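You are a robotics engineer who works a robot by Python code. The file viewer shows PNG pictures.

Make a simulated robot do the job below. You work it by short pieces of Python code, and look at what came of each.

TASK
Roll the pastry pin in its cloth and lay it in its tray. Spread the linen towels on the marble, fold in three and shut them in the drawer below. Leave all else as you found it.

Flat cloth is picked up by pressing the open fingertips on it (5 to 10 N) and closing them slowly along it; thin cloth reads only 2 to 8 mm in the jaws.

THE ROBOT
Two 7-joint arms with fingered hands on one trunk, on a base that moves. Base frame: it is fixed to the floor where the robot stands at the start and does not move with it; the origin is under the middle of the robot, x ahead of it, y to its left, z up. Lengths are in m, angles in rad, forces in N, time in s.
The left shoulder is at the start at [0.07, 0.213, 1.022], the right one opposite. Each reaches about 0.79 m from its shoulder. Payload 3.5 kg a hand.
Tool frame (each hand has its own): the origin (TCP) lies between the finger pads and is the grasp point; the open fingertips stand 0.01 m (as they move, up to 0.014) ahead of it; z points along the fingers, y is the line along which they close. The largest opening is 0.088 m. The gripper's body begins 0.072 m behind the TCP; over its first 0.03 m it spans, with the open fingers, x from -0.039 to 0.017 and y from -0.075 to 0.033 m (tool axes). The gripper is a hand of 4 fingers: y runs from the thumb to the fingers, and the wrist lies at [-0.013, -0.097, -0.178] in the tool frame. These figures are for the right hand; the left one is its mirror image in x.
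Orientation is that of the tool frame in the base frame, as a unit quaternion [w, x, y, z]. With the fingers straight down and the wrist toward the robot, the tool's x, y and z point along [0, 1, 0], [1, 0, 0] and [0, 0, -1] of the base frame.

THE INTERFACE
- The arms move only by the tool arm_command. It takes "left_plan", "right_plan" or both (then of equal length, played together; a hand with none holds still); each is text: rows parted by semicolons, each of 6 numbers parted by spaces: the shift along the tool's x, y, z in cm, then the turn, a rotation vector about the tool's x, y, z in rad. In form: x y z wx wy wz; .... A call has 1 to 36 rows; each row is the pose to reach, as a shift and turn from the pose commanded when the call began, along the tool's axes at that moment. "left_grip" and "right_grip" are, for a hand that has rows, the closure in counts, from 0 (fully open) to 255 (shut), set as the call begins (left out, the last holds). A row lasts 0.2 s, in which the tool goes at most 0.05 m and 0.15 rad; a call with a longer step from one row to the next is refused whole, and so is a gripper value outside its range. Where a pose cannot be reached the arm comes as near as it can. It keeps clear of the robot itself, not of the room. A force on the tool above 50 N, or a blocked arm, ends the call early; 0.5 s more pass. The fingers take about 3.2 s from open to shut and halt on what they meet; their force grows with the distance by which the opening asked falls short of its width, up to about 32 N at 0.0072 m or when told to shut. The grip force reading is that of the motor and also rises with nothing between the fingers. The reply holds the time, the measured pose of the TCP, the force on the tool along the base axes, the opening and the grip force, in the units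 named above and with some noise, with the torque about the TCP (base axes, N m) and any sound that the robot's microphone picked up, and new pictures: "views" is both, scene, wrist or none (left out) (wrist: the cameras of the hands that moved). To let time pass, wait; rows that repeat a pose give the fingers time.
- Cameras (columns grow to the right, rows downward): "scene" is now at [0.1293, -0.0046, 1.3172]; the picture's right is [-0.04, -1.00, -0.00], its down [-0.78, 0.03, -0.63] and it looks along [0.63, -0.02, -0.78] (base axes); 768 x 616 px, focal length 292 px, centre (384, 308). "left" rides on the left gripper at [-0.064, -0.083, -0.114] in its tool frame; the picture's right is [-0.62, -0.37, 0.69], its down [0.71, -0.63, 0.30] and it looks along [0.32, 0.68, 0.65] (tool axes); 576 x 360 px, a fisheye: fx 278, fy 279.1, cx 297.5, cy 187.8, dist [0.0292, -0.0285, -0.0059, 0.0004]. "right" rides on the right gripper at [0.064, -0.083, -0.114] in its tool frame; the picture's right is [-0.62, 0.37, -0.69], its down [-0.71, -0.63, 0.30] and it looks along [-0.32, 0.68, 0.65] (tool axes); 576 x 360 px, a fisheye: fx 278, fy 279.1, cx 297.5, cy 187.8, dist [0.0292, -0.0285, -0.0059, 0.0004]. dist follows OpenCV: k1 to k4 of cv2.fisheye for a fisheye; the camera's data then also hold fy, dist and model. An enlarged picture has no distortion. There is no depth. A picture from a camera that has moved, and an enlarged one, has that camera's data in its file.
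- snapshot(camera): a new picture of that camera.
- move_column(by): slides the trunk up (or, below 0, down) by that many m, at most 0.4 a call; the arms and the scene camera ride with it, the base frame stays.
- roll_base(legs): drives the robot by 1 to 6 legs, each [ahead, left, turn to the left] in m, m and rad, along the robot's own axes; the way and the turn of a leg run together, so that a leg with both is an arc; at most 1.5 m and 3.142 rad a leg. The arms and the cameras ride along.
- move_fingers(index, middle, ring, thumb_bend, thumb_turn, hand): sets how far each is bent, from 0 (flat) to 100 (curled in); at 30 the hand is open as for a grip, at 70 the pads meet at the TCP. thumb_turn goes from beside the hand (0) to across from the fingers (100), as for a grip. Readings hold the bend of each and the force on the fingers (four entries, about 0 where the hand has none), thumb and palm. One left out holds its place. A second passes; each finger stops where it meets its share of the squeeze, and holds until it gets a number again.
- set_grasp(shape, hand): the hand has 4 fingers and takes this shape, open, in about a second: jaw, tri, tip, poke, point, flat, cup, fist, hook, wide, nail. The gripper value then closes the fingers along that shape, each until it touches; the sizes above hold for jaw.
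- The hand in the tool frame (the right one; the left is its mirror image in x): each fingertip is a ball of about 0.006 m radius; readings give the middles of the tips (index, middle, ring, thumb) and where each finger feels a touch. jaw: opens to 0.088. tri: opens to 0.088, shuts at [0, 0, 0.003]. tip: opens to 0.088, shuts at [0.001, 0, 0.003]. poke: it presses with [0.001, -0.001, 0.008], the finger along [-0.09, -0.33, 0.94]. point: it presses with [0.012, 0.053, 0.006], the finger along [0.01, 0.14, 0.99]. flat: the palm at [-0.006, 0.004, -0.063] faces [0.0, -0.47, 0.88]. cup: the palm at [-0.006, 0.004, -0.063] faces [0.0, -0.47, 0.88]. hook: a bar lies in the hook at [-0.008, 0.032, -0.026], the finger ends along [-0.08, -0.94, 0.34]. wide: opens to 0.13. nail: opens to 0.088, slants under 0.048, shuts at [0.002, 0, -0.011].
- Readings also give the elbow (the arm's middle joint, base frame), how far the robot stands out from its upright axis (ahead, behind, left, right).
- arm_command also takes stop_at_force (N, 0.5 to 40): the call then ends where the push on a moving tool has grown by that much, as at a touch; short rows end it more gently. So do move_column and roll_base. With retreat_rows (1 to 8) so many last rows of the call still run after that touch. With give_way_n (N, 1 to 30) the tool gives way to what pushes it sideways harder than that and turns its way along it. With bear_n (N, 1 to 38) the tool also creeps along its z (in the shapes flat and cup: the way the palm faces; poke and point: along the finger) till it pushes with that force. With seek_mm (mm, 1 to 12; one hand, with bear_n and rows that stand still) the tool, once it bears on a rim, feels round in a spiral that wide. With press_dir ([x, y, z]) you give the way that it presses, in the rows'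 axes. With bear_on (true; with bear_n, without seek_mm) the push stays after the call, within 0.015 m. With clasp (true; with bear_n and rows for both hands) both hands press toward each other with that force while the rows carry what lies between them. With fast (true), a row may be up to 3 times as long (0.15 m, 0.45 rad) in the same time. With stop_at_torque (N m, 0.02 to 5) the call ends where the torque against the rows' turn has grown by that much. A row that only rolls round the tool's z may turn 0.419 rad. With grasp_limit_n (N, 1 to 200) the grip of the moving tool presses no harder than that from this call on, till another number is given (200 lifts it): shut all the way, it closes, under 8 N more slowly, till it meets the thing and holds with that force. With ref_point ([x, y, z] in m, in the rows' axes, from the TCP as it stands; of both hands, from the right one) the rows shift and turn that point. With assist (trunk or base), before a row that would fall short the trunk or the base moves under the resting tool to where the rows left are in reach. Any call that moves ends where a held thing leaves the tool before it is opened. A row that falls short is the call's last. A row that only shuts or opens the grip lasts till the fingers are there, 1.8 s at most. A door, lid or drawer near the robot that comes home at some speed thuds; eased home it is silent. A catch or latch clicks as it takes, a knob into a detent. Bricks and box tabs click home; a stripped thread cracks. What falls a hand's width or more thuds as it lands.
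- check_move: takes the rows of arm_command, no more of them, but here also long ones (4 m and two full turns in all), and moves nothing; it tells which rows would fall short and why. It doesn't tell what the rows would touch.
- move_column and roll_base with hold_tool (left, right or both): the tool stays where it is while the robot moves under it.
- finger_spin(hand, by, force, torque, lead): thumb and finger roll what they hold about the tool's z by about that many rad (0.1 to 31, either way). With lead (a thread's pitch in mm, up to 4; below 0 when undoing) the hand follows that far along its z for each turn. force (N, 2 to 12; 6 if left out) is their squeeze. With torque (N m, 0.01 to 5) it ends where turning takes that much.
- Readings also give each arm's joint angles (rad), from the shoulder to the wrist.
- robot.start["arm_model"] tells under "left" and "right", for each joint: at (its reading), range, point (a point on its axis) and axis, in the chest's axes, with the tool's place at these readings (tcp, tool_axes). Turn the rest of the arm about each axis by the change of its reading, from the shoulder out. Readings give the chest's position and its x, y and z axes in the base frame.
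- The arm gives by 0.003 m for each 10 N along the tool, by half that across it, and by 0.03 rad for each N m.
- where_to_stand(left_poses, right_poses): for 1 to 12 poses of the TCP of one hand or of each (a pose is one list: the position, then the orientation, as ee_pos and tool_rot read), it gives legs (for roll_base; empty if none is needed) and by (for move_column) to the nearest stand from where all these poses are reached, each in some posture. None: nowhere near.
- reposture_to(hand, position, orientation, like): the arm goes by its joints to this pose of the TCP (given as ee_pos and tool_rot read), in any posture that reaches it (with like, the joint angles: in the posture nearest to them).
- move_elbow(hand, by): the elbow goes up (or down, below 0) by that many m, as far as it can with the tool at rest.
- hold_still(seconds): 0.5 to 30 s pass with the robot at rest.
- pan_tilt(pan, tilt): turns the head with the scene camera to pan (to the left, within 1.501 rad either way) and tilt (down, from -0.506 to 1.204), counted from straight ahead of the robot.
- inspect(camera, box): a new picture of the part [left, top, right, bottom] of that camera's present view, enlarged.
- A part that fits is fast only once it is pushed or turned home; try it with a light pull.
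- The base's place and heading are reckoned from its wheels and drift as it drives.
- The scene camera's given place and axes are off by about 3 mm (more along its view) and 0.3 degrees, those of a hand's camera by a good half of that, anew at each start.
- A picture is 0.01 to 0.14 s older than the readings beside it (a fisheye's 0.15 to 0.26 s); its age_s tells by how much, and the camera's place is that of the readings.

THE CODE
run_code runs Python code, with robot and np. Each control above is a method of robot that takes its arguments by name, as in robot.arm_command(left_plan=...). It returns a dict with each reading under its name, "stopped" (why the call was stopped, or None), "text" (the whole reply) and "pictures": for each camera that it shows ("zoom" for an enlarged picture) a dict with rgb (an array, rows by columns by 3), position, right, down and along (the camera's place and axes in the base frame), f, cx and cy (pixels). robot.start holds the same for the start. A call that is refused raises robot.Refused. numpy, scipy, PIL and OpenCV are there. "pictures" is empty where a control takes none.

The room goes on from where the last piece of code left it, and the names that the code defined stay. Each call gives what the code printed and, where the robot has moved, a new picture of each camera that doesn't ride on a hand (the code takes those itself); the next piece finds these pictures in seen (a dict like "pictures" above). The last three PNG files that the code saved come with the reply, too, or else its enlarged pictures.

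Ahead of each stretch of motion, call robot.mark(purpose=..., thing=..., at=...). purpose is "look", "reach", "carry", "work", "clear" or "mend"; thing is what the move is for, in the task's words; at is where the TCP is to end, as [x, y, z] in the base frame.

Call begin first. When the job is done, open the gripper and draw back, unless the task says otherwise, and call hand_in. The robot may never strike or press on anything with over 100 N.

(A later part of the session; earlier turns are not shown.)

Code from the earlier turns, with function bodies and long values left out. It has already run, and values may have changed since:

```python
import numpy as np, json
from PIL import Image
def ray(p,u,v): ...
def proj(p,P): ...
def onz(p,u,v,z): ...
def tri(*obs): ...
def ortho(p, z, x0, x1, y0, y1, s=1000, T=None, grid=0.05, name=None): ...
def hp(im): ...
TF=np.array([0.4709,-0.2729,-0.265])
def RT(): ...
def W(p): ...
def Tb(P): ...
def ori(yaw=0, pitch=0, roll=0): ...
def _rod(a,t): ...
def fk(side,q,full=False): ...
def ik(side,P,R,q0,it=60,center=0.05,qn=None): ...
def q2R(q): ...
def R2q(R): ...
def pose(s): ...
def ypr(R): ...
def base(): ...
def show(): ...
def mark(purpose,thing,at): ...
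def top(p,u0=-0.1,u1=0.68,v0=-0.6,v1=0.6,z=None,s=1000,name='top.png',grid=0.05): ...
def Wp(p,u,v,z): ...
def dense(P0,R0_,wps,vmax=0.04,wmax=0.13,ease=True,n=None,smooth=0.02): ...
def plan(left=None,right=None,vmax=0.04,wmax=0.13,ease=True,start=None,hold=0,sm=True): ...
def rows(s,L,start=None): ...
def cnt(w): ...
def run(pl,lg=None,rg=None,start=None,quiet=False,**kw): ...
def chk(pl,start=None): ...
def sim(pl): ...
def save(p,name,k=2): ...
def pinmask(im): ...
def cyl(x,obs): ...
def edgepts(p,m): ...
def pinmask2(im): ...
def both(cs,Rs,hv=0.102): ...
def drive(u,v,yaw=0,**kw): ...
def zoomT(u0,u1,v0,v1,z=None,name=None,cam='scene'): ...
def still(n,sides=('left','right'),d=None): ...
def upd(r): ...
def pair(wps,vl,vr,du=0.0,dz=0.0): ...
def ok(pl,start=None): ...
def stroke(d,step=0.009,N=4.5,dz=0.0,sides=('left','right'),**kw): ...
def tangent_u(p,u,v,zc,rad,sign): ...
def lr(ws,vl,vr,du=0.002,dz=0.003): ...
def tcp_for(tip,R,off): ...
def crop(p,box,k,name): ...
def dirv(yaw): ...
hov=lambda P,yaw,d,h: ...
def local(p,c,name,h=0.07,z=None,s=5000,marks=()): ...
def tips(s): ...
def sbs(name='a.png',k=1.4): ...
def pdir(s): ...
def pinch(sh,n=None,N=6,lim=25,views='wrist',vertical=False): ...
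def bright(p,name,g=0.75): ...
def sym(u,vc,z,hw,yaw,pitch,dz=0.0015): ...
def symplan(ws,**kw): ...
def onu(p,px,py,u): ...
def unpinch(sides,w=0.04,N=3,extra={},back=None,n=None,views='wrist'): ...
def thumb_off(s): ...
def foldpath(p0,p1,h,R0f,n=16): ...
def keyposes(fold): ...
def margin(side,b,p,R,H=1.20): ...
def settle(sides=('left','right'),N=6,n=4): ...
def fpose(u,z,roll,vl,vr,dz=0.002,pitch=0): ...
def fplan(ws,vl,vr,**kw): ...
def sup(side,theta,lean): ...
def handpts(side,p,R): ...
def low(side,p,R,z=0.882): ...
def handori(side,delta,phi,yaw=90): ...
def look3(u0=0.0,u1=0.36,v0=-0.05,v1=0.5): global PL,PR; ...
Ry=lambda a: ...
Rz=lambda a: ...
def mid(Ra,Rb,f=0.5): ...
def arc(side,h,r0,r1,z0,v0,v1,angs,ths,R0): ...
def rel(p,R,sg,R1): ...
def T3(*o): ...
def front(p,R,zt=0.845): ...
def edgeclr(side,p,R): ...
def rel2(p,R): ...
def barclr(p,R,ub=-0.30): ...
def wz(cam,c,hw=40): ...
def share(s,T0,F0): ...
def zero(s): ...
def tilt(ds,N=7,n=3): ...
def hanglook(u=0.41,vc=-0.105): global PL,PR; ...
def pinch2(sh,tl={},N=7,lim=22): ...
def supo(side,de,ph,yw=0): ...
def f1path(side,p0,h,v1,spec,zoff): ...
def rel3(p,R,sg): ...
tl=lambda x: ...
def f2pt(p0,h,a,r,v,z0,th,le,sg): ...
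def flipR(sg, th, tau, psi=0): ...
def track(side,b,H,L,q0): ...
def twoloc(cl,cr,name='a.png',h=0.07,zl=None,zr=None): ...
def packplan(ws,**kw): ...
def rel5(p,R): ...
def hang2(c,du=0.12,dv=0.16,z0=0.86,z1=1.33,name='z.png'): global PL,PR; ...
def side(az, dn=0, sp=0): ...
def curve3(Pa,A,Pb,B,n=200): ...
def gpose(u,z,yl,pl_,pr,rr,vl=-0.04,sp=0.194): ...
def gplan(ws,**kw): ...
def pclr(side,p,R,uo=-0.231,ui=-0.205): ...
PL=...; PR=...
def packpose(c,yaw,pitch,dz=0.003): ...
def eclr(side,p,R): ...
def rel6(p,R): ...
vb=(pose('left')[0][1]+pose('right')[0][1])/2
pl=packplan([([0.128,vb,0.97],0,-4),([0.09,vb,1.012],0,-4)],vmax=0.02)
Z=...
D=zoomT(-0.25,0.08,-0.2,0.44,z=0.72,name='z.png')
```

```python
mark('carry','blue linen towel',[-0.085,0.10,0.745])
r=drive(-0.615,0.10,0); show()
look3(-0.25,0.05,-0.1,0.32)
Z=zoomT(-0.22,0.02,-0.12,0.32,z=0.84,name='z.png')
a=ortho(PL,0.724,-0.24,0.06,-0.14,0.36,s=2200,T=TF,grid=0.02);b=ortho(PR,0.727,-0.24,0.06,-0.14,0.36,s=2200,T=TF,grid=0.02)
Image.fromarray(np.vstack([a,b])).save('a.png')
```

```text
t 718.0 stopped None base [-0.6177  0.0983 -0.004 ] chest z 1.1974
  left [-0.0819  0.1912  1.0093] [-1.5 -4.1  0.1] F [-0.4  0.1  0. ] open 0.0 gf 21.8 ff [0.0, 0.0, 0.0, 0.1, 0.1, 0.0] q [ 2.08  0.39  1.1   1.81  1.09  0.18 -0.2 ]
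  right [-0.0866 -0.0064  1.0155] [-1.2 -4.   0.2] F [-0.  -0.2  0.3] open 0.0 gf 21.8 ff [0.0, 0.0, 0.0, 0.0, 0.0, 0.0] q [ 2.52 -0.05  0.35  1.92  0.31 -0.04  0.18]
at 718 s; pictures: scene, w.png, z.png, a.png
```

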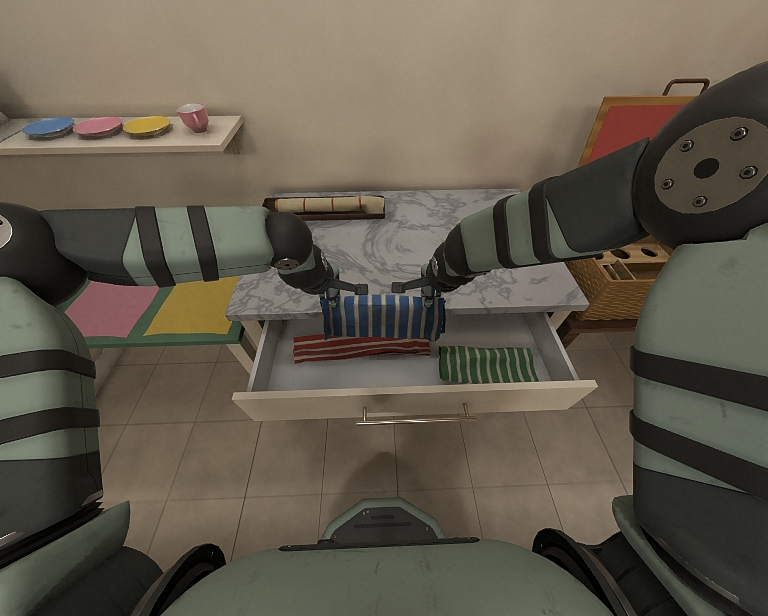

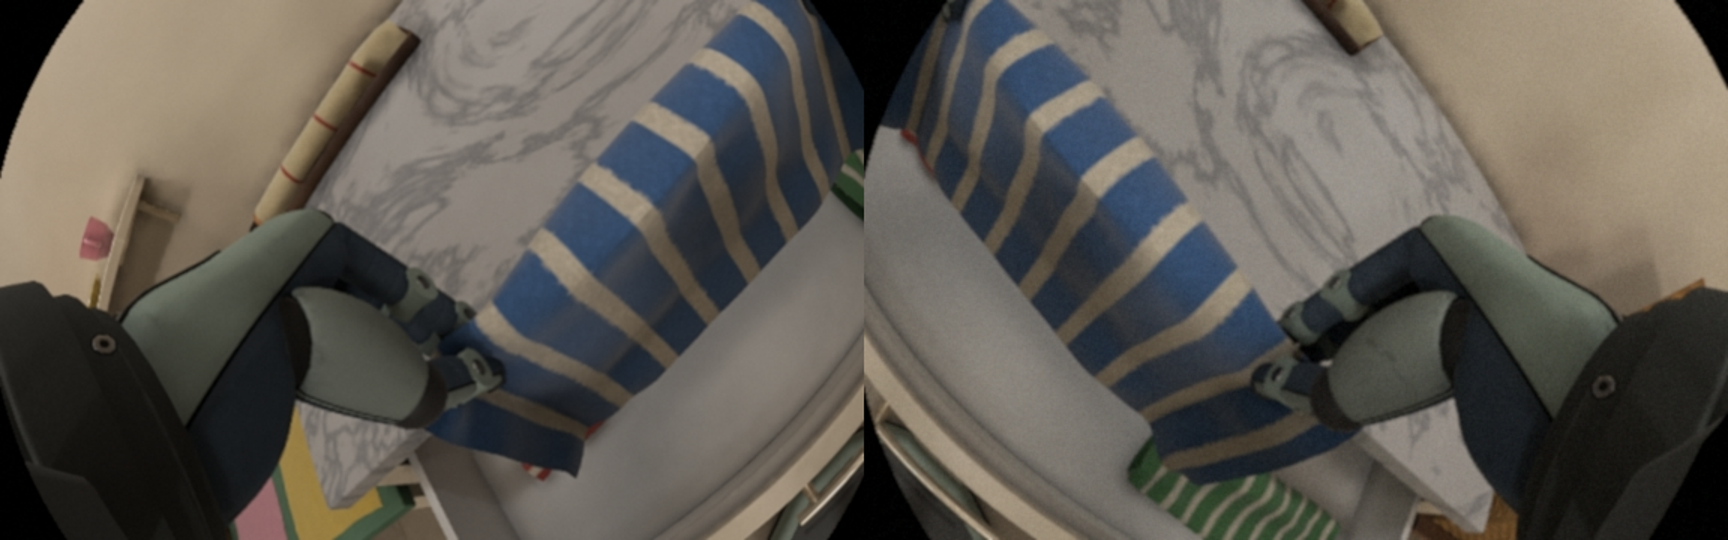

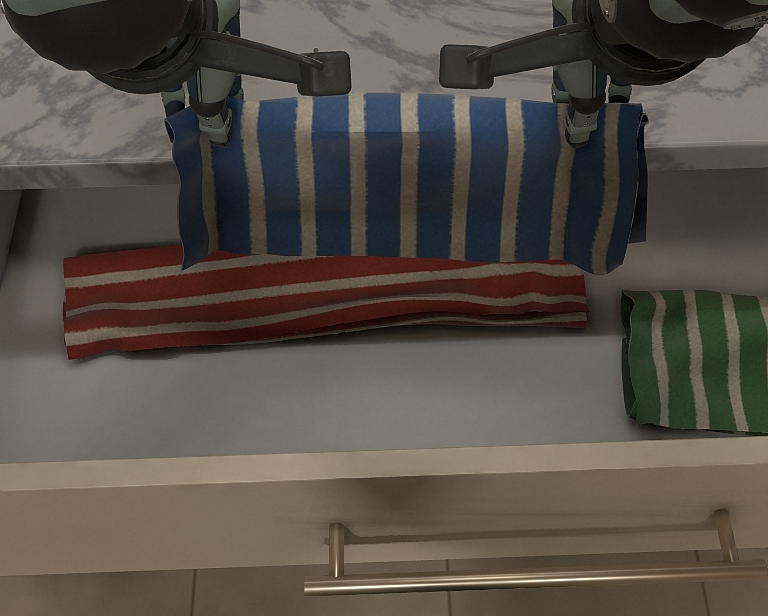

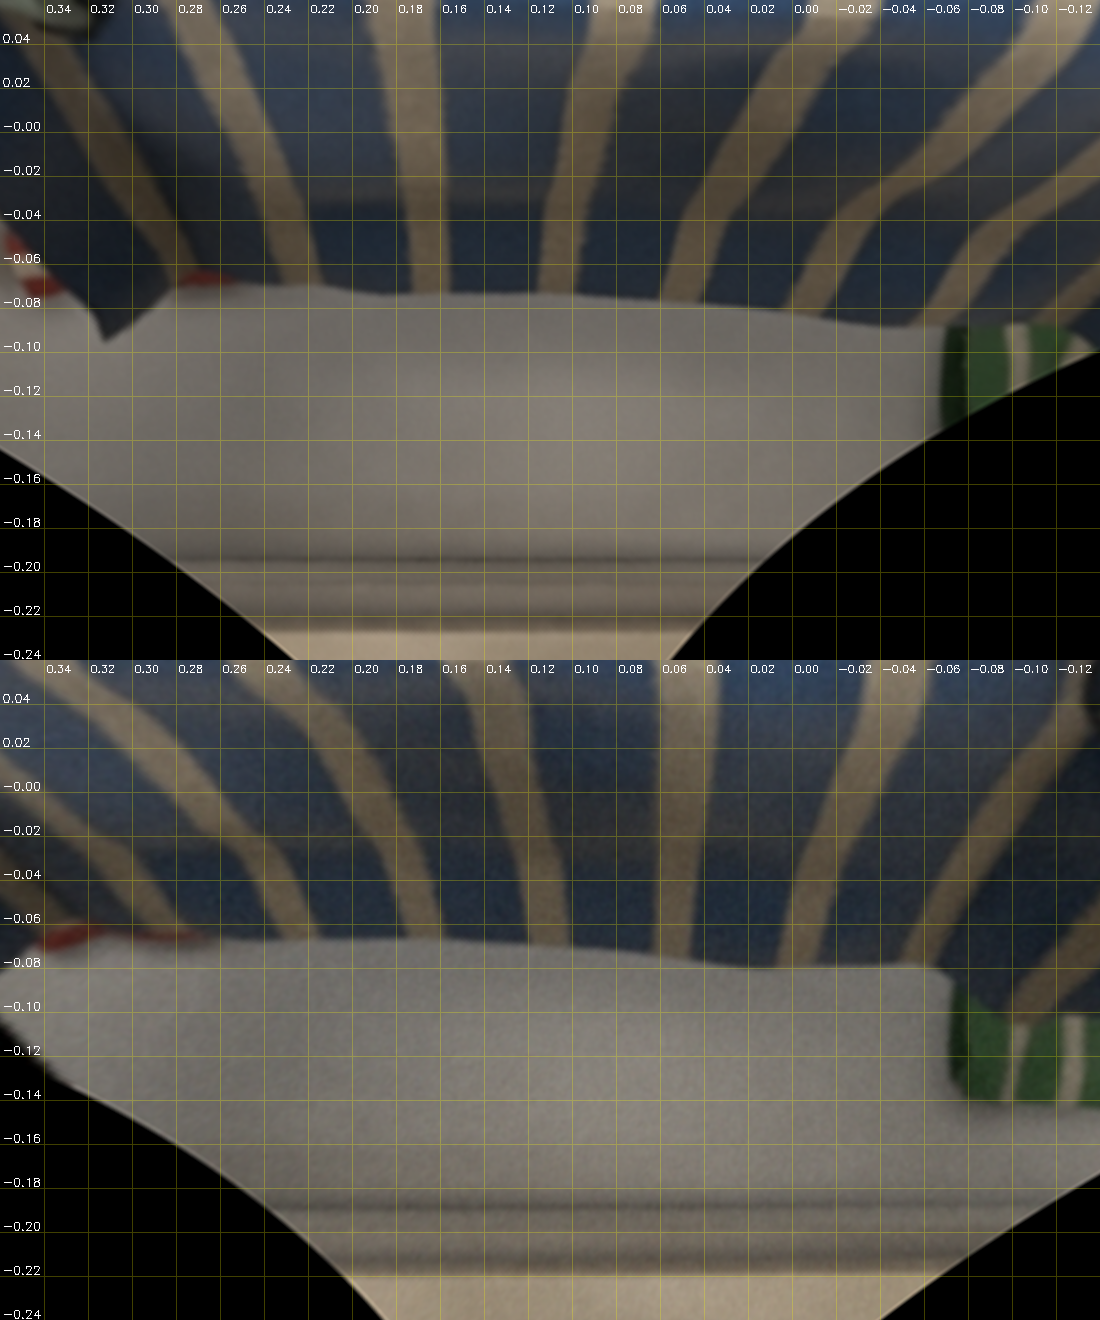

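```python
def iclr(side,p,R):
    m=1 if side=='right' else -1
    P=list(handpts(side,p,R).values())+[(p+R@(np.array(t)*[m,1,1]),0.008) for t in([0,-0.007,0.003],[0,-0.022,-0.018],[0,-0.035,-0.035])]
    return round(float(min(np.hypot(max(0,c[0]+0.189,-0.21-c[0]),max(0,c[2]-0.82))-r for c,r in P)),3)
vb=0.105
ws=[([-0.115,vb-0.005,0.985],0,-4),([-0.138,vb,0.935],0,-4),([-0.142,vb,0.885],0,-7),([-0.150,vb,0.838],0,-14),([-0.149,vb,0.808],0,-15),([-0.134,vb,0.780],0,-12),([-0.112,vb,0.759],0,-8),([-0.09,vb,0.749],0,-4)]
pl=packplan(ws,vmax=0.025)
c=[(pclr('left',*a),iclr('left',*a),pclr('right',*b),iclr('right',*b)) for a,b in zip(pl['left'],pl['right'])]
print(np.array(c).min(0))
if ok(pl) and np.min(c)>0.012:
    run(pl)
    look3(-0.25,0.05,-0.1,0.32)
    Z=zoomT(-0.22,0.05,-0.12,0.34,z=0.73,name='z.png')
    a=ortho(PL,0.725,-0.22,0.02,-0.10,0.30,s=2800,T=TF,grid=0.02);b=ortho(PR,0.729,-0.22,0.02,-0.10,0.30,s=2800,T=TF,grid=0.02)
    Image.fromarray(np.vstack([a,b])).save('a.png')
```

```text
[0.021 0.017 0.023 0.02 ]
15 rows: every row is in reach
t 721.7 stopped None base [-0.6176  0.0984 -0.004 ] chest z 1.1971
  left [-0.0898  0.2042  0.7456] [-0.  -3.9  0.2] F [-0.5  0.4 -0.4] open 0.0 gf 21.7 ff [0.0, 0.0, 0.0, 0.0, 0.0, 0.0] q [ 1.5   0.27  0.82  1.5   0.59  0.56 -0.39]
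  right [-0.0898  0.0061  0.7514] [-0.  -3.9 -0. ] F [ 0.1 -0.5  0. ] open 0.0 gf 21.6 ff [0.1, 0.0, 0.1, 0.0, 0.1, 0.1] q [ 1.74 -0.19  0.2   1.53  0.28  0.38  0.2 ]
at 722 s; pictures: scene, w.png, z.png, a.png
```

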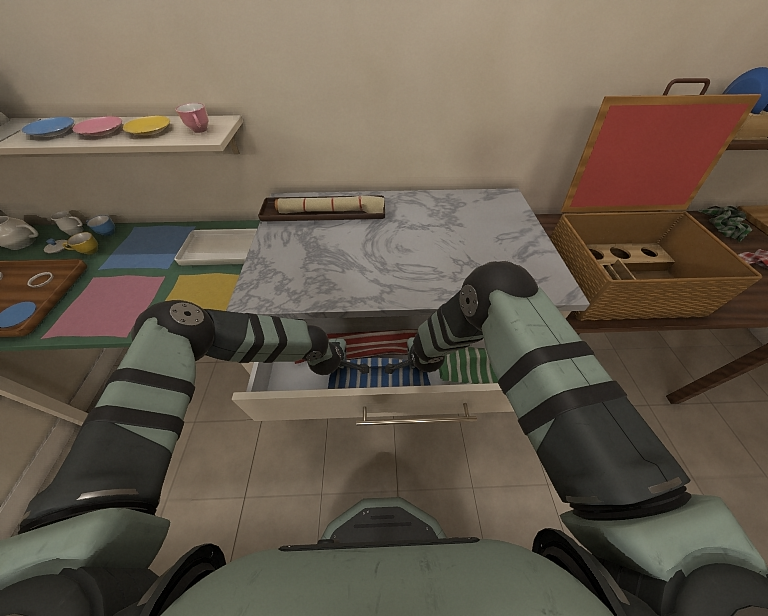

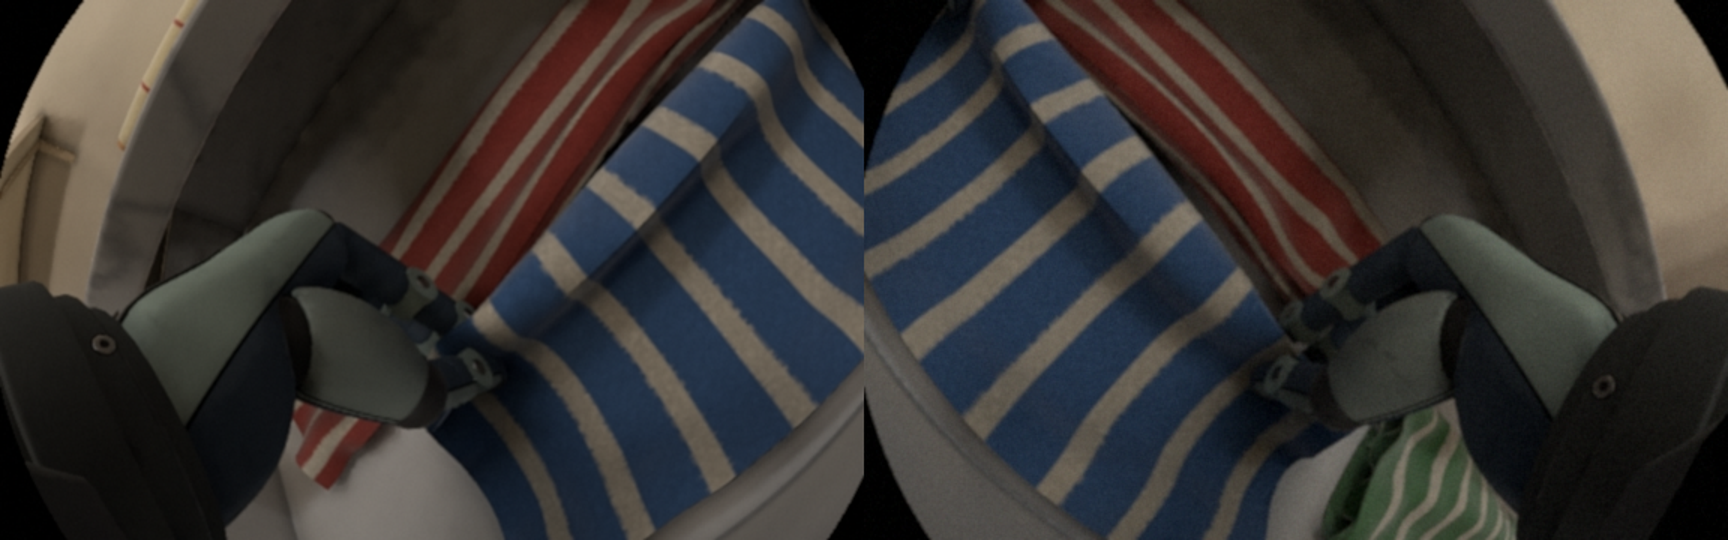

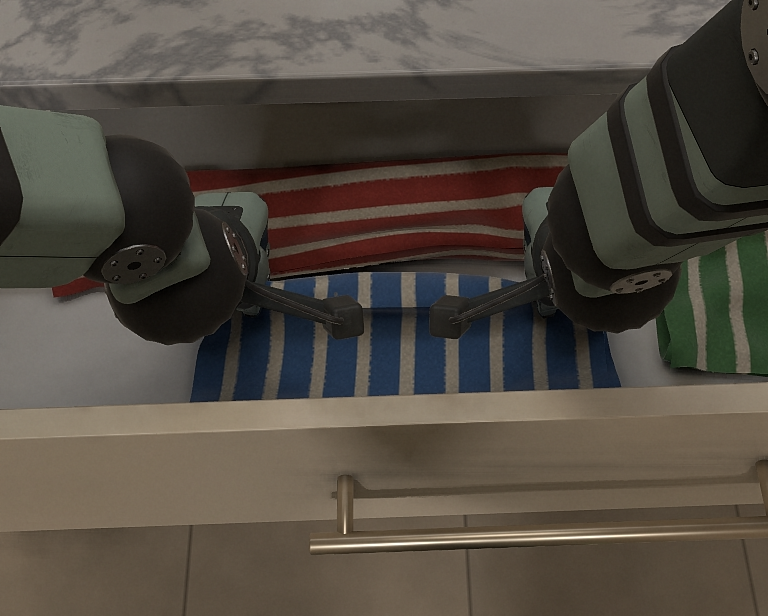

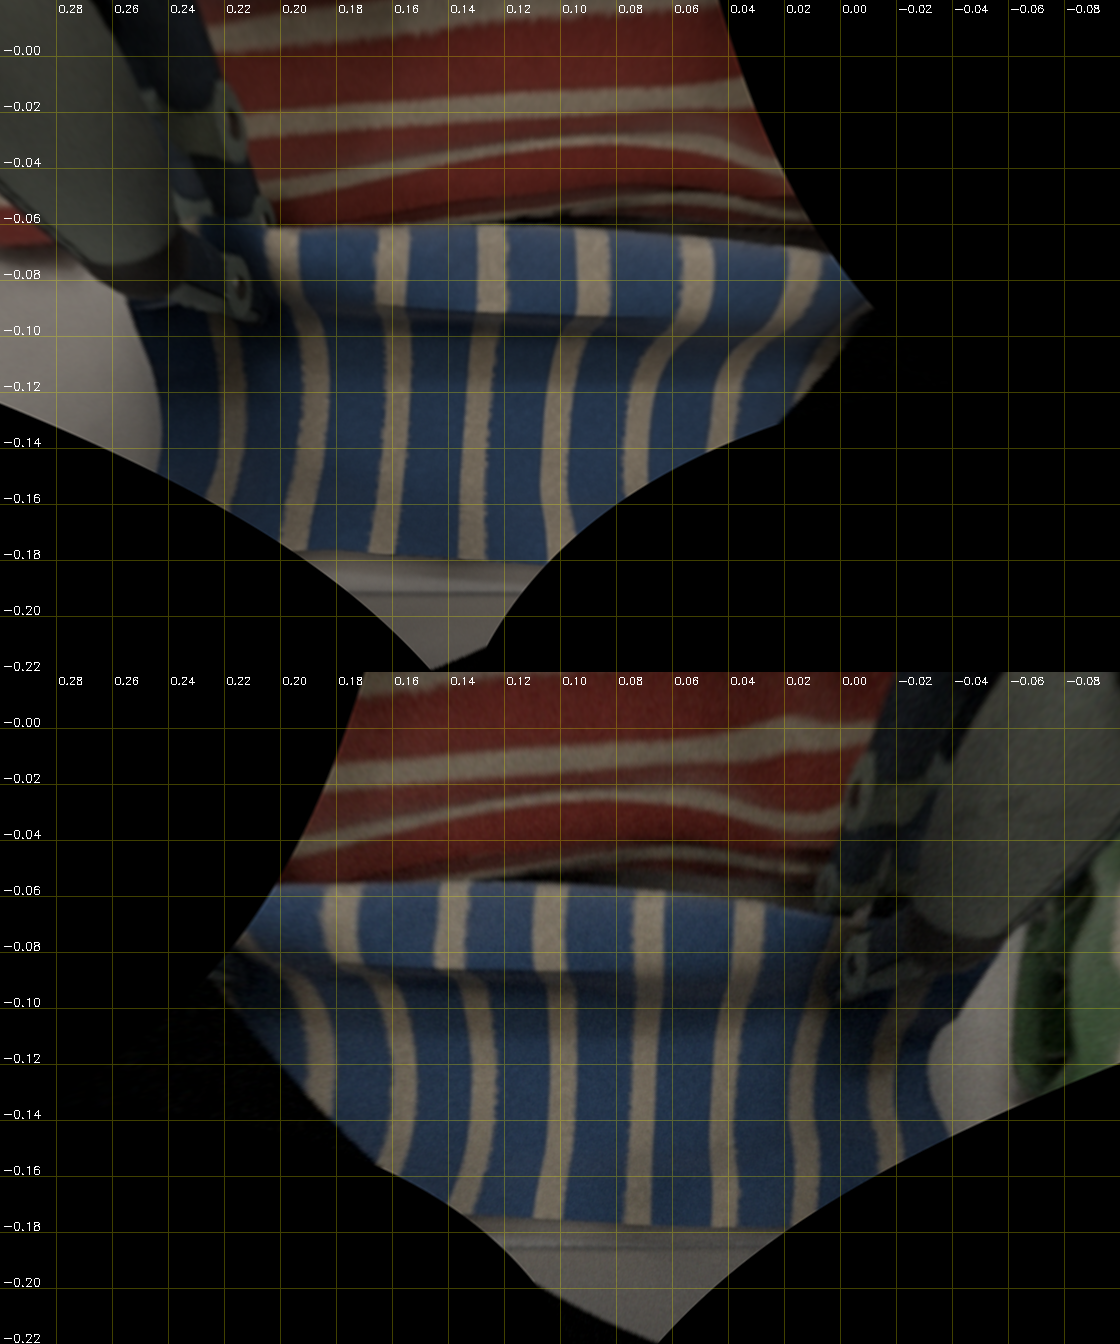

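```python
def rel7(p,R):
    L=[(p+[0.003*i,0,-0.002 if i<3 else 0.001*(i-3)],ori(0,-4+0.8*i)) for i in range(1,7)]
    for d,pt in(([0.021,0,0.011],2),([0.022,0,0.023],3),([0.02,0,0.038],3),([0.012,0,0.055],2),([0.0,0,0.075],1),([-0.008,0,0.095],0),([-0.012,0,0.108],0)):
        L.append((p+np.array(d),ori(0,pt)))
    return L
pl={s:rel7(*pose(s)) for s in('left','right')}
print(min(eclr('right',*a) for a in pl['right']),min(pclr('left',*a) for a in pl['left']))
if ok(pl):
    mark('clear','blue linen towel',[-0.10,vb,0.855])
    run(pl,lg=0.036,rg=0.036)
    look3(-0.25,0.05,-0.1,0.32)
    Z=zoomT(-0.22,0.05,-0.12,0.34,z=0.73,name='z.png')
    a=ortho(PL,0.725,-0.22,0.06,-0.12,0.38,s=2300,T=TF,grid=0.02);b=ortho(PR,0.729,-0.22,0.06,-0.12,0.38,s=2300,T=TF,grid=0.02)
    Image.fromarray(np.vstack([a,b])).save('a.png')
```

```text
(0.032, 'knI') 0.028
13 rows: every row is in reach
t 724.8 stopped None base [-0.6177  0.0983 -0.004 ] chest z 1.1977
  left [-0.102   0.2047  0.8536] [ 0.1  0.1 -0.4] F [-0.6  0.7 -0.7] open 0.036 gf 0.1 ff [0.0, 0.0, 0.0, 0.1, 0.0, 0.0] q [ 1.75  0.38  0.92  1.84  0.84  0.63 -0.2 ]
  right [-0.1017  0.0066  0.8598] [ 0.1  0.2 -0.1] F [ 0.1 -0.2  0.2] open 0.0359 gf 0.0 ff [0.1, 0.0, 0.0, 0.0, 0.0, 0.0] q [ 2.09 -0.18  0.29  1.88  0.34  0.43  0.28]
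at 725 s; pictures: scene, w.png, z.png, a.png
```

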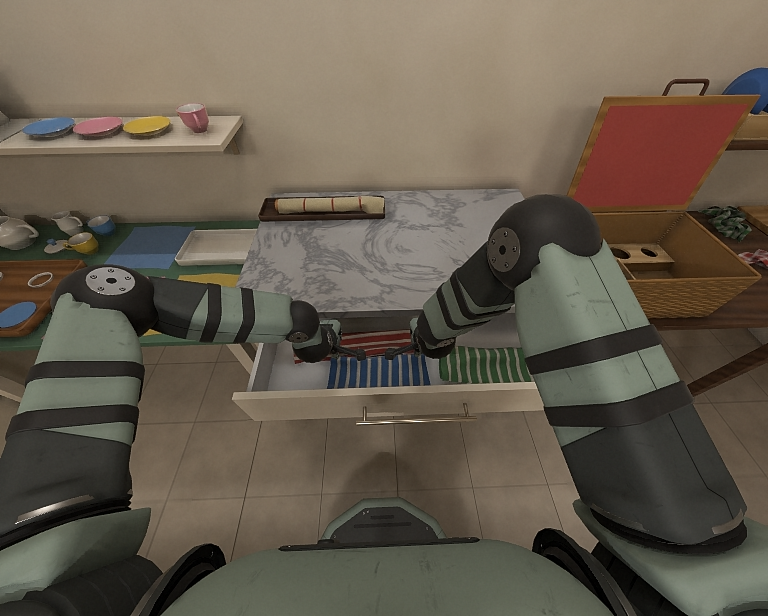

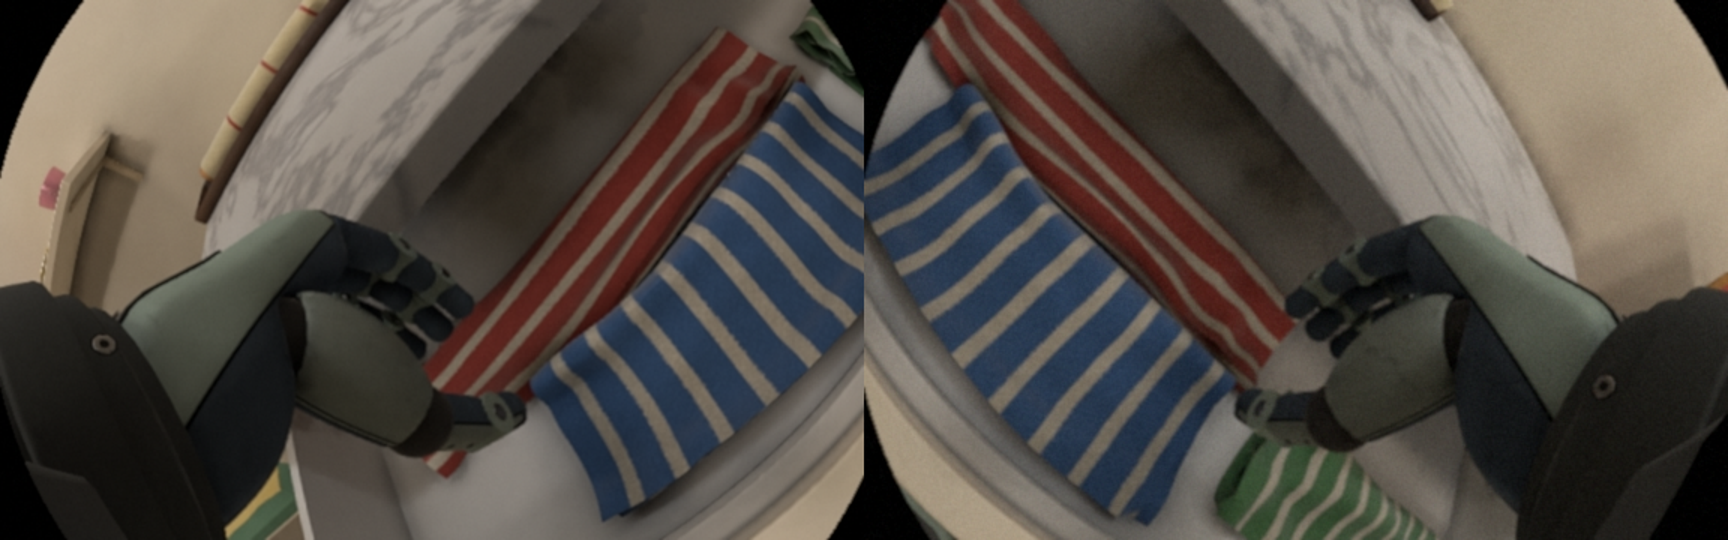

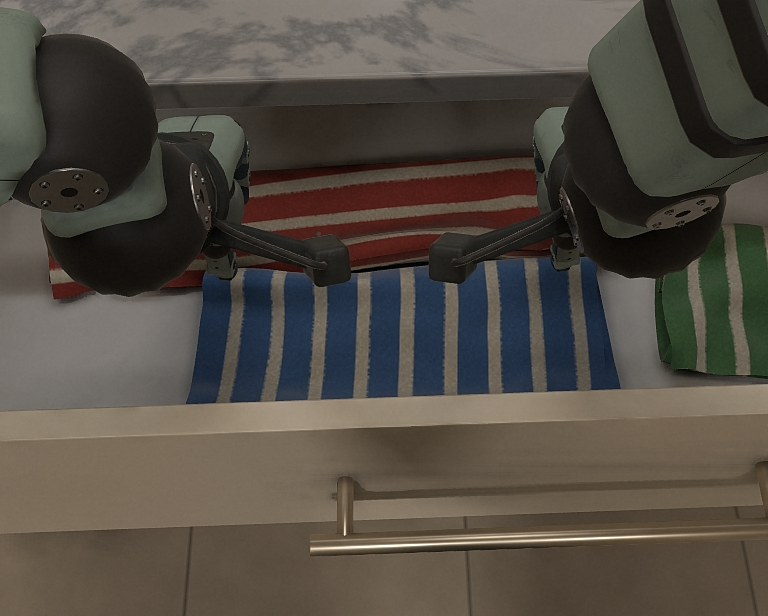

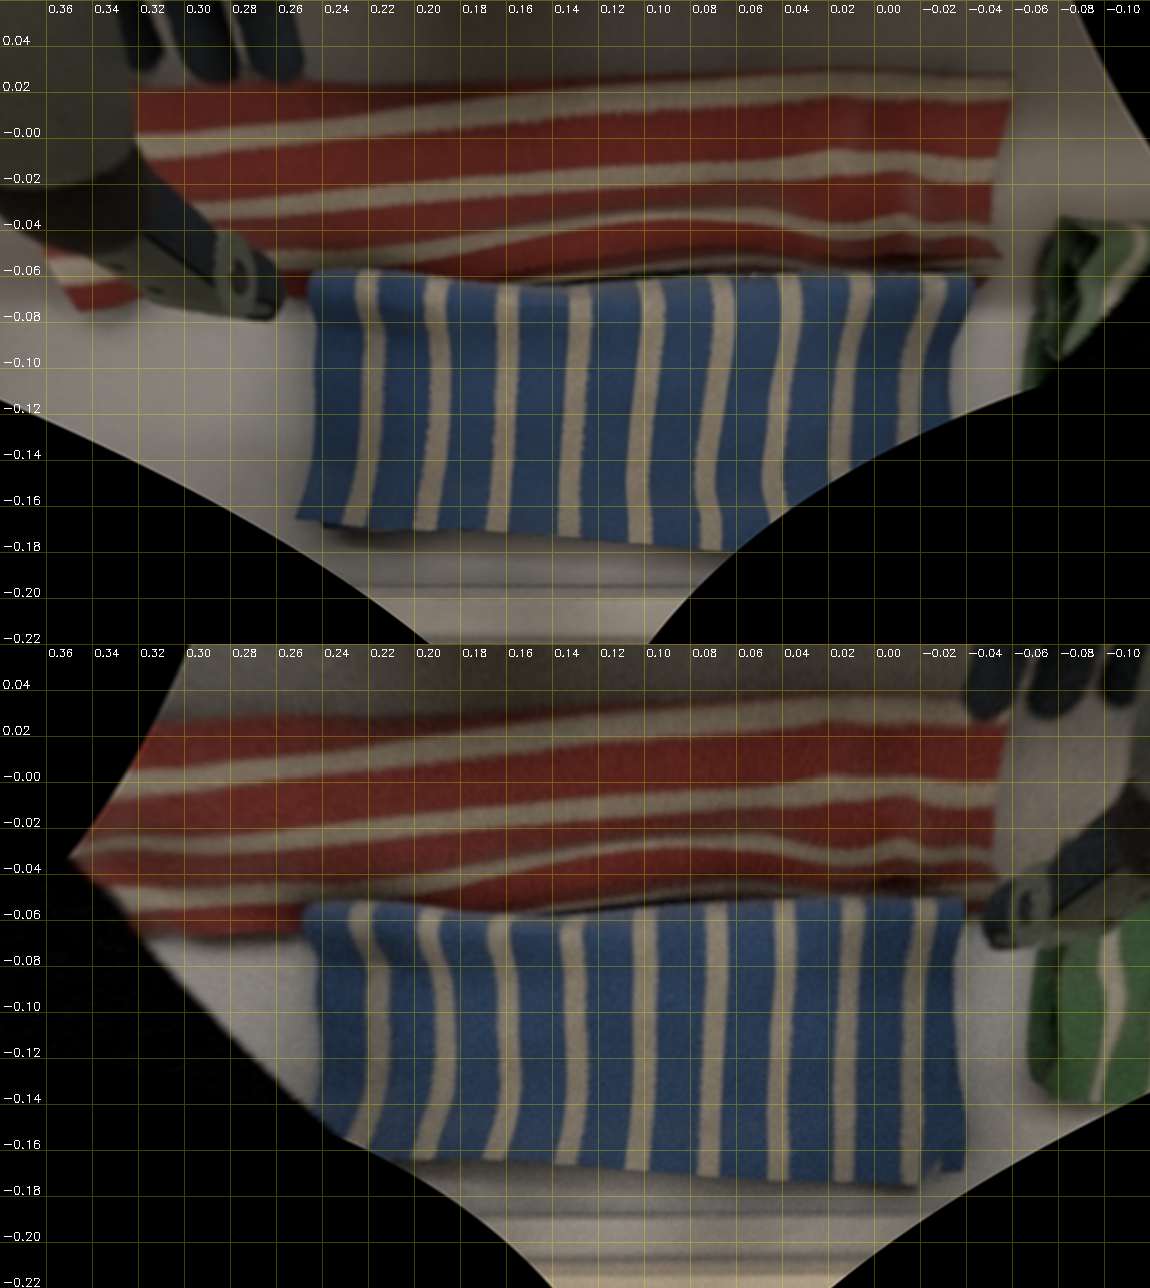

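```python
A=wz('left',[-0.075,-0.075,0.735],hw=35);B=wz('right',[-0.12,0.24,0.735],hw=55);C=wz('left',[-0.165,0.2,0.735],hw=55);D=wz('right',[-0.15,-0.04,0.735],hw=55)
def sq(p,n=600): 
    im=Image.fromarray(p['rgb']);return np.array(im.resize((n,n)))
def br(x): return np.clip(255*(x/255.)**0.7*1.15,0,255).astype(np.uint8)
Image.fromarray(br(np.vstack([np.hstack([sq(A),sq(B)]),np.hstack([sq(C),sq(D)])]))).save('a.png')
# stereo heights along blue's stripes
def hmap(us,vs,zs=np.arange(0.715,0.775,0.002),hw=0.018):
    out=np.zeros((len(us),len(vs)))
    for i,u in enumerate(us):
        for j,v in enumerate(vs):
            best=[]
            for z in zs:
                a=ortho(PL,z,u-0.004,u+0.004,v-hw,v+hw,s=2000,T=TF,grid=None).astype(float).sum(2) ;b=ortho(PR,z+0.004,u-0.004+0.006,u+0.004+0.006,v-hw,v+hw,s=2000,T=TF,grid=None).astype(float).sum(2)
                n=min(a.shape[0],b.shape[0]);m=min(a.shape[1],b.shape[1]);a=a[:n,:m].mean(0);b=b[:n,:m].mean(0)
                best.append(np.corrcoef(a,b)[0,1])
            out[i,j]=zs[int(np.nanargmax(best))]
    return out
try:
    print(hmap([-0.07,-0.085,-0.1,-0.12,-0.14,-0.155,-0.165],[0.2,0.16,0.12,0.08]))
except Exception as e: print(e)
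```

```text
[[0.735 0.735 0.733 0.733]
 [0.725 0.733 0.737 0.735]
 [0.719 0.723 0.729 0.731]
 [0.715 0.719 0.721 0.723]
 [0.715 0.715 0.715 0.717]
 [0.721 0.719 0.719 0.719]
 [0.725 0.725 0.727 0.727]]
at 725 s; pictures: a.png
```

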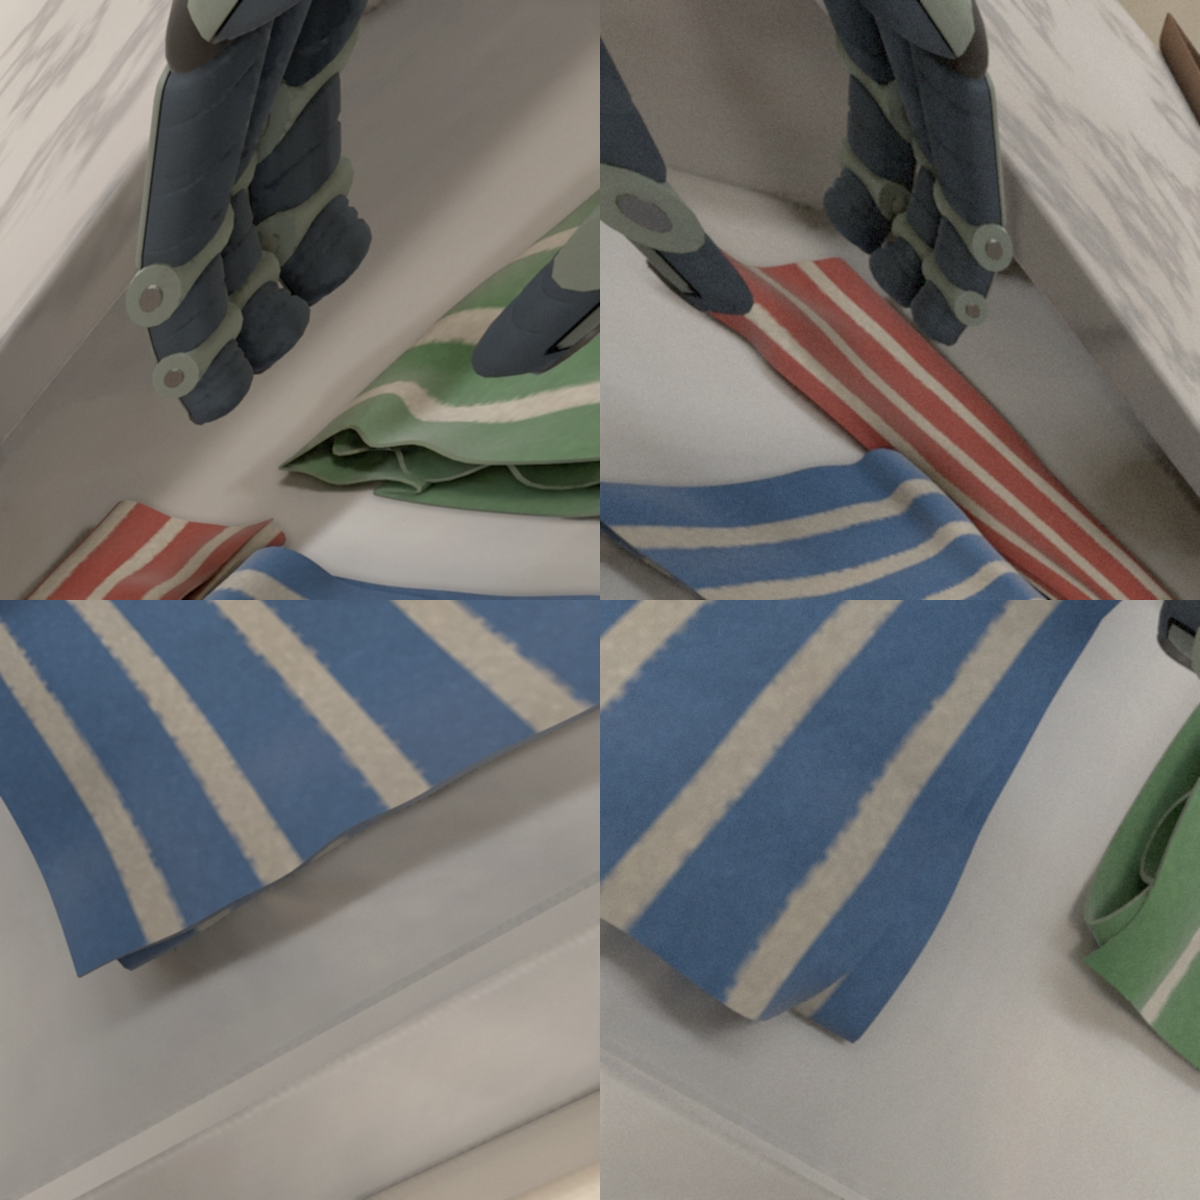

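```python
print(Wp(Z,312,548,0.781),Wp(Z,700,536,0.781))
b=base();bb=[b[0],b[1],np.degrees(b[2])]
for v in(0.0,-0.06):
  for yaw in(40,55,70):
    for t0 in(0,8,16):
        print(v,yaw,t0,[round(float(margin('right',bb,[u,v,0.768],Ry(-t0)@ori(yaw,0))[0]),2) for u in(-0.325,-0.25,-0.15,-0.056)])
print((Ry(-10)@ori(55,0))[:,2])
```

```text
[-0.2618  0.1542  0.781 ] [-0.2633 -0.0677  0.781 ]
0.0 40 0 [0.25, 0.43, 0.62, 0.56]
0.0 40 8 [0.27, 0.41, 0.63, 0.58]
0.0 40 16 [0.18, 0.36, 0.61, 0.58]
0.0 55 0 [0.29, 0.48, 0.66, 0.6]
0.0 55 8 [0.28, 0.45, 0.67, 0.61]
0.0 55 16 [0.29, 0.44, 0.67, 0.62]
0.0 70 0 [0.34, 0.56, 0.67, 0.6]
0.0 70 8 [0.31, 0.5, 0.68, 0.62]
0.0 70 16 [0.29, 0.47, 0.69, 0.63]
-0.06 40 0 [0.25, 0.43, 0.75, 0.68]
-0.06 40 8 [0.25, 0.41, 0.7, 0.69]
-0.06 40 16 [0.26, 0.39, 0.69, 0.7]
-0.06 55 0 [0.3, 0.49, 0.78, 0.7]
-0.06 55 8 [0.28, 0.46, 0.78, 0.72]
-0.06 55 16 [0.29, 0.45, 0.74, 0.74]
-0.06 70 0 [0.35, 0.57, 0.79, 0.71]
-0.06 70 8 [0.32, 0.51, 0.8, 0.73]
-0.06 70 16 [0.3, 0.48, 0.8, 0.74]
[ 0.1736  0.     -0.9848]
at 725 s; pictures: none, as the robot has not moved
```

```python
RB=Ry(-8)@ori(55,0)
wl=[([-0.11,0.25,0.90],ori(0,0)),([-0.13,0.33,0.925],ori(0,0)),([-0.15,0.39,0.935],ori(0,0)),([-0.16,0.42,0.94],ori(0,0))]
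wr=[([-0.125,0.0,0.90],ori(10,0)),([-0.23,0.0,0.905],Ry(-3)@ori(33,0)),([-0.305,0.0,0.875],Ry(-6)@ori(50,0)),([-0.318,0.0,0.83],RB)]
pl=plan(left=wl,right=wr,vmax=0.04)
print(min(pclr('right',*a) for a in pl['right']),min(pclr('left',*a) for a in pl['left']));sim(pl)
if ok(pl):
    mark('reach','drawer',[-0.318,0.0,0.768])
    run(pl,rg=0.028)
    look3(-0.3,0.05,-0.4,0.42)
    Z=zoomT(-0.3,0.05,-0.4,0.42,z=0.73,name='z.png')
    A=wz('left',[-0.115,0.245,0.735],hw=60)
    Image.fromarray(br(A['rgb'])).save('a.png')
```

```text
0.04 0.072
left maxerr 0.0 minmargin 0.34 q end [ 2.16  1.29  0.8   2.17  0.85  0.44 -0.85] elbow [-0.4481  0.5927  1.237 ]
right maxerr 0.004 minmargin 0.0 q end [ 1.61  0.75  0.4   2.45 -0.46  0.8  -2.08] elbow [-0.3202 -0.3038  1.1793]
10 rows: every row is in reach
t 727.2 stopped None base [-0.6177  0.0983 -0.004 ] chest z 1.1966
  left [-0.1593  0.4197  0.9408] [-0.1 -0.2  0.1] F [-0.3  0.3 -0.4] open 0.036 gf 0.0 ff [0.0, 0.1, 0.0, 0.0, 0.1, 0.0] q [ 2.19  1.28  0.77  2.17  0.85  0.44 -0.85]
  right [-0.3183 -0.0003  0.8305] [54.5  4.6 -6.5] F [0.  0.  0.4] open 0.0277 gf 0.1 ff [0.0, 0.0, 0.0, 0.0, 0.0, 0.1] q [ 1.72  0.26 -0.02  2.45 -1.04  0.83 -2.03]
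at 727 s; pictures: scene, w.png, z.png, a.png
```

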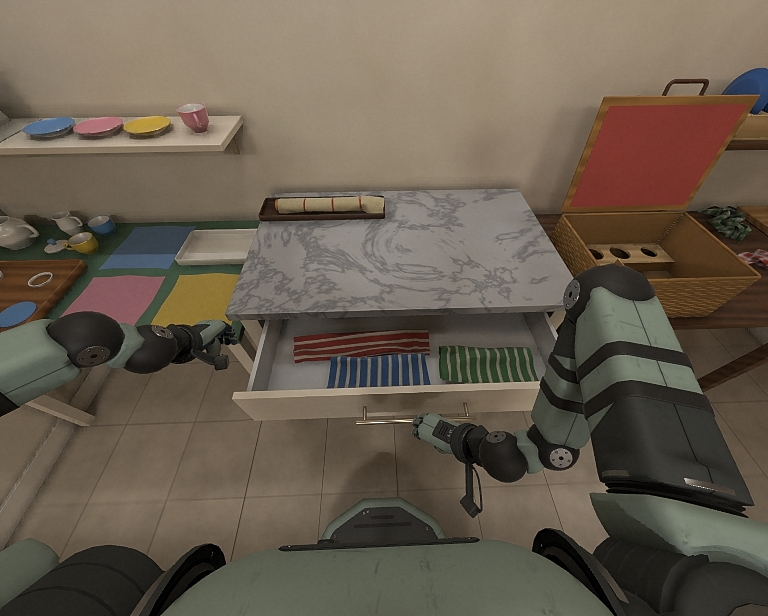

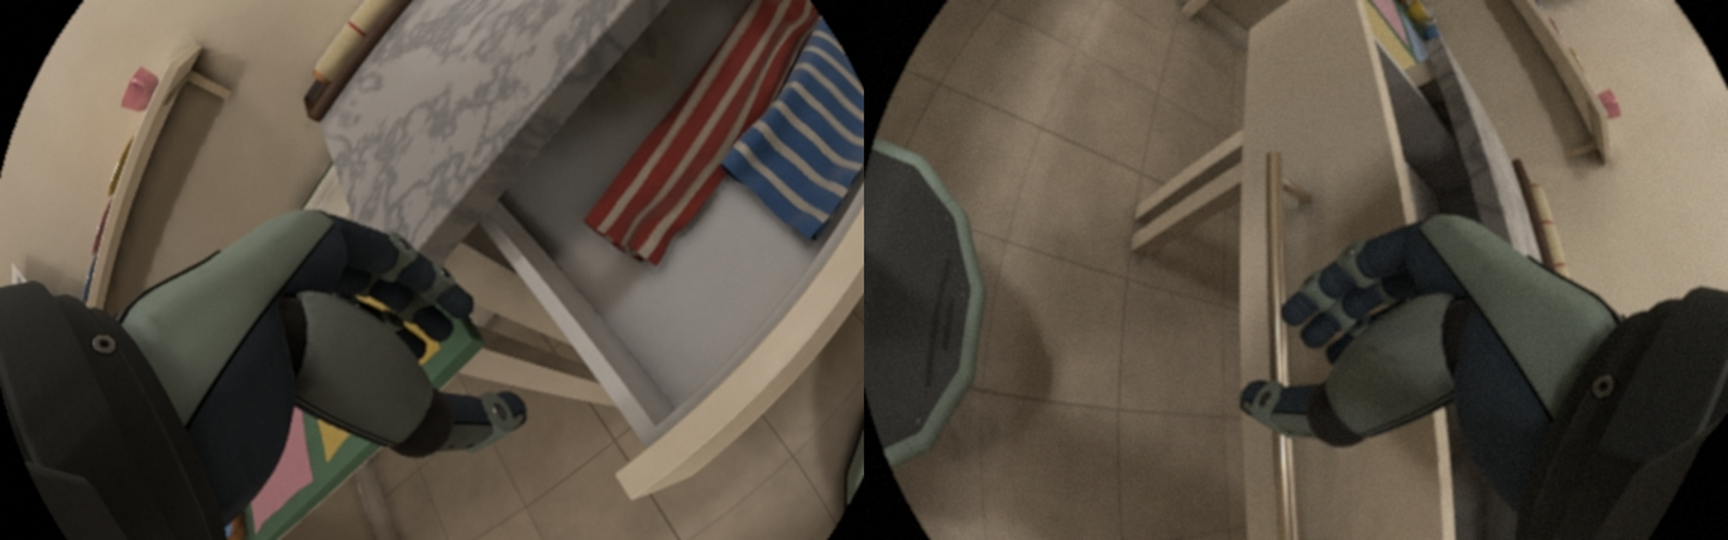

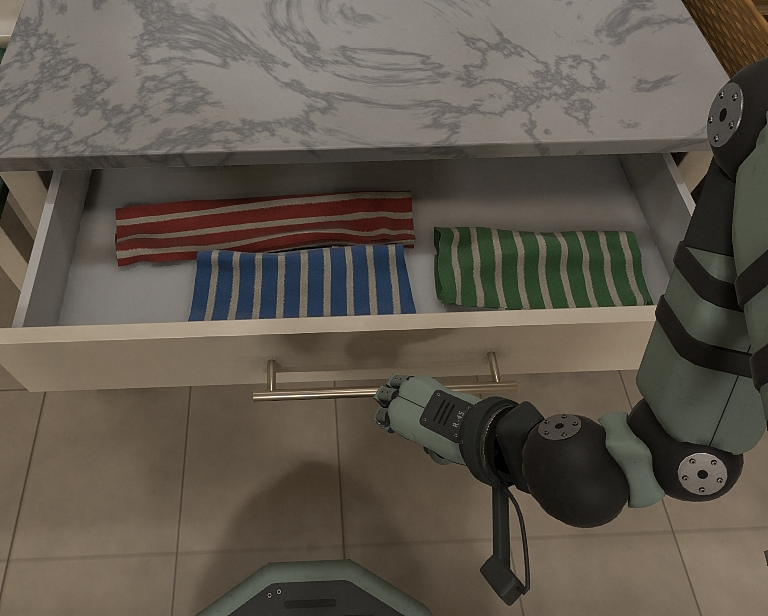

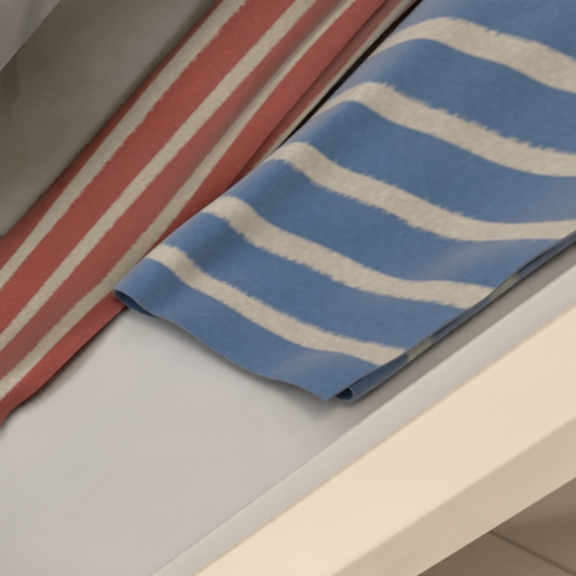

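```python
A=zoomT(-0.18,-0.0,-0.38,-0.04,z=0.72);Image.fromarray(br(A['rgb'])).save('a.png')
B=zoomT(-0.18,0.06,-0.08,0.37,z=0.72);Image.fromarray(br(B['rgb'])).save('b.png')
C=zoomT(0.38,0.56,0.03,0.52,z=0.88);Image.fromarray(br(C['rgb'])).save('c.png')
```

```text
at 727 s; pictures: a.png, b.png, c.png
```

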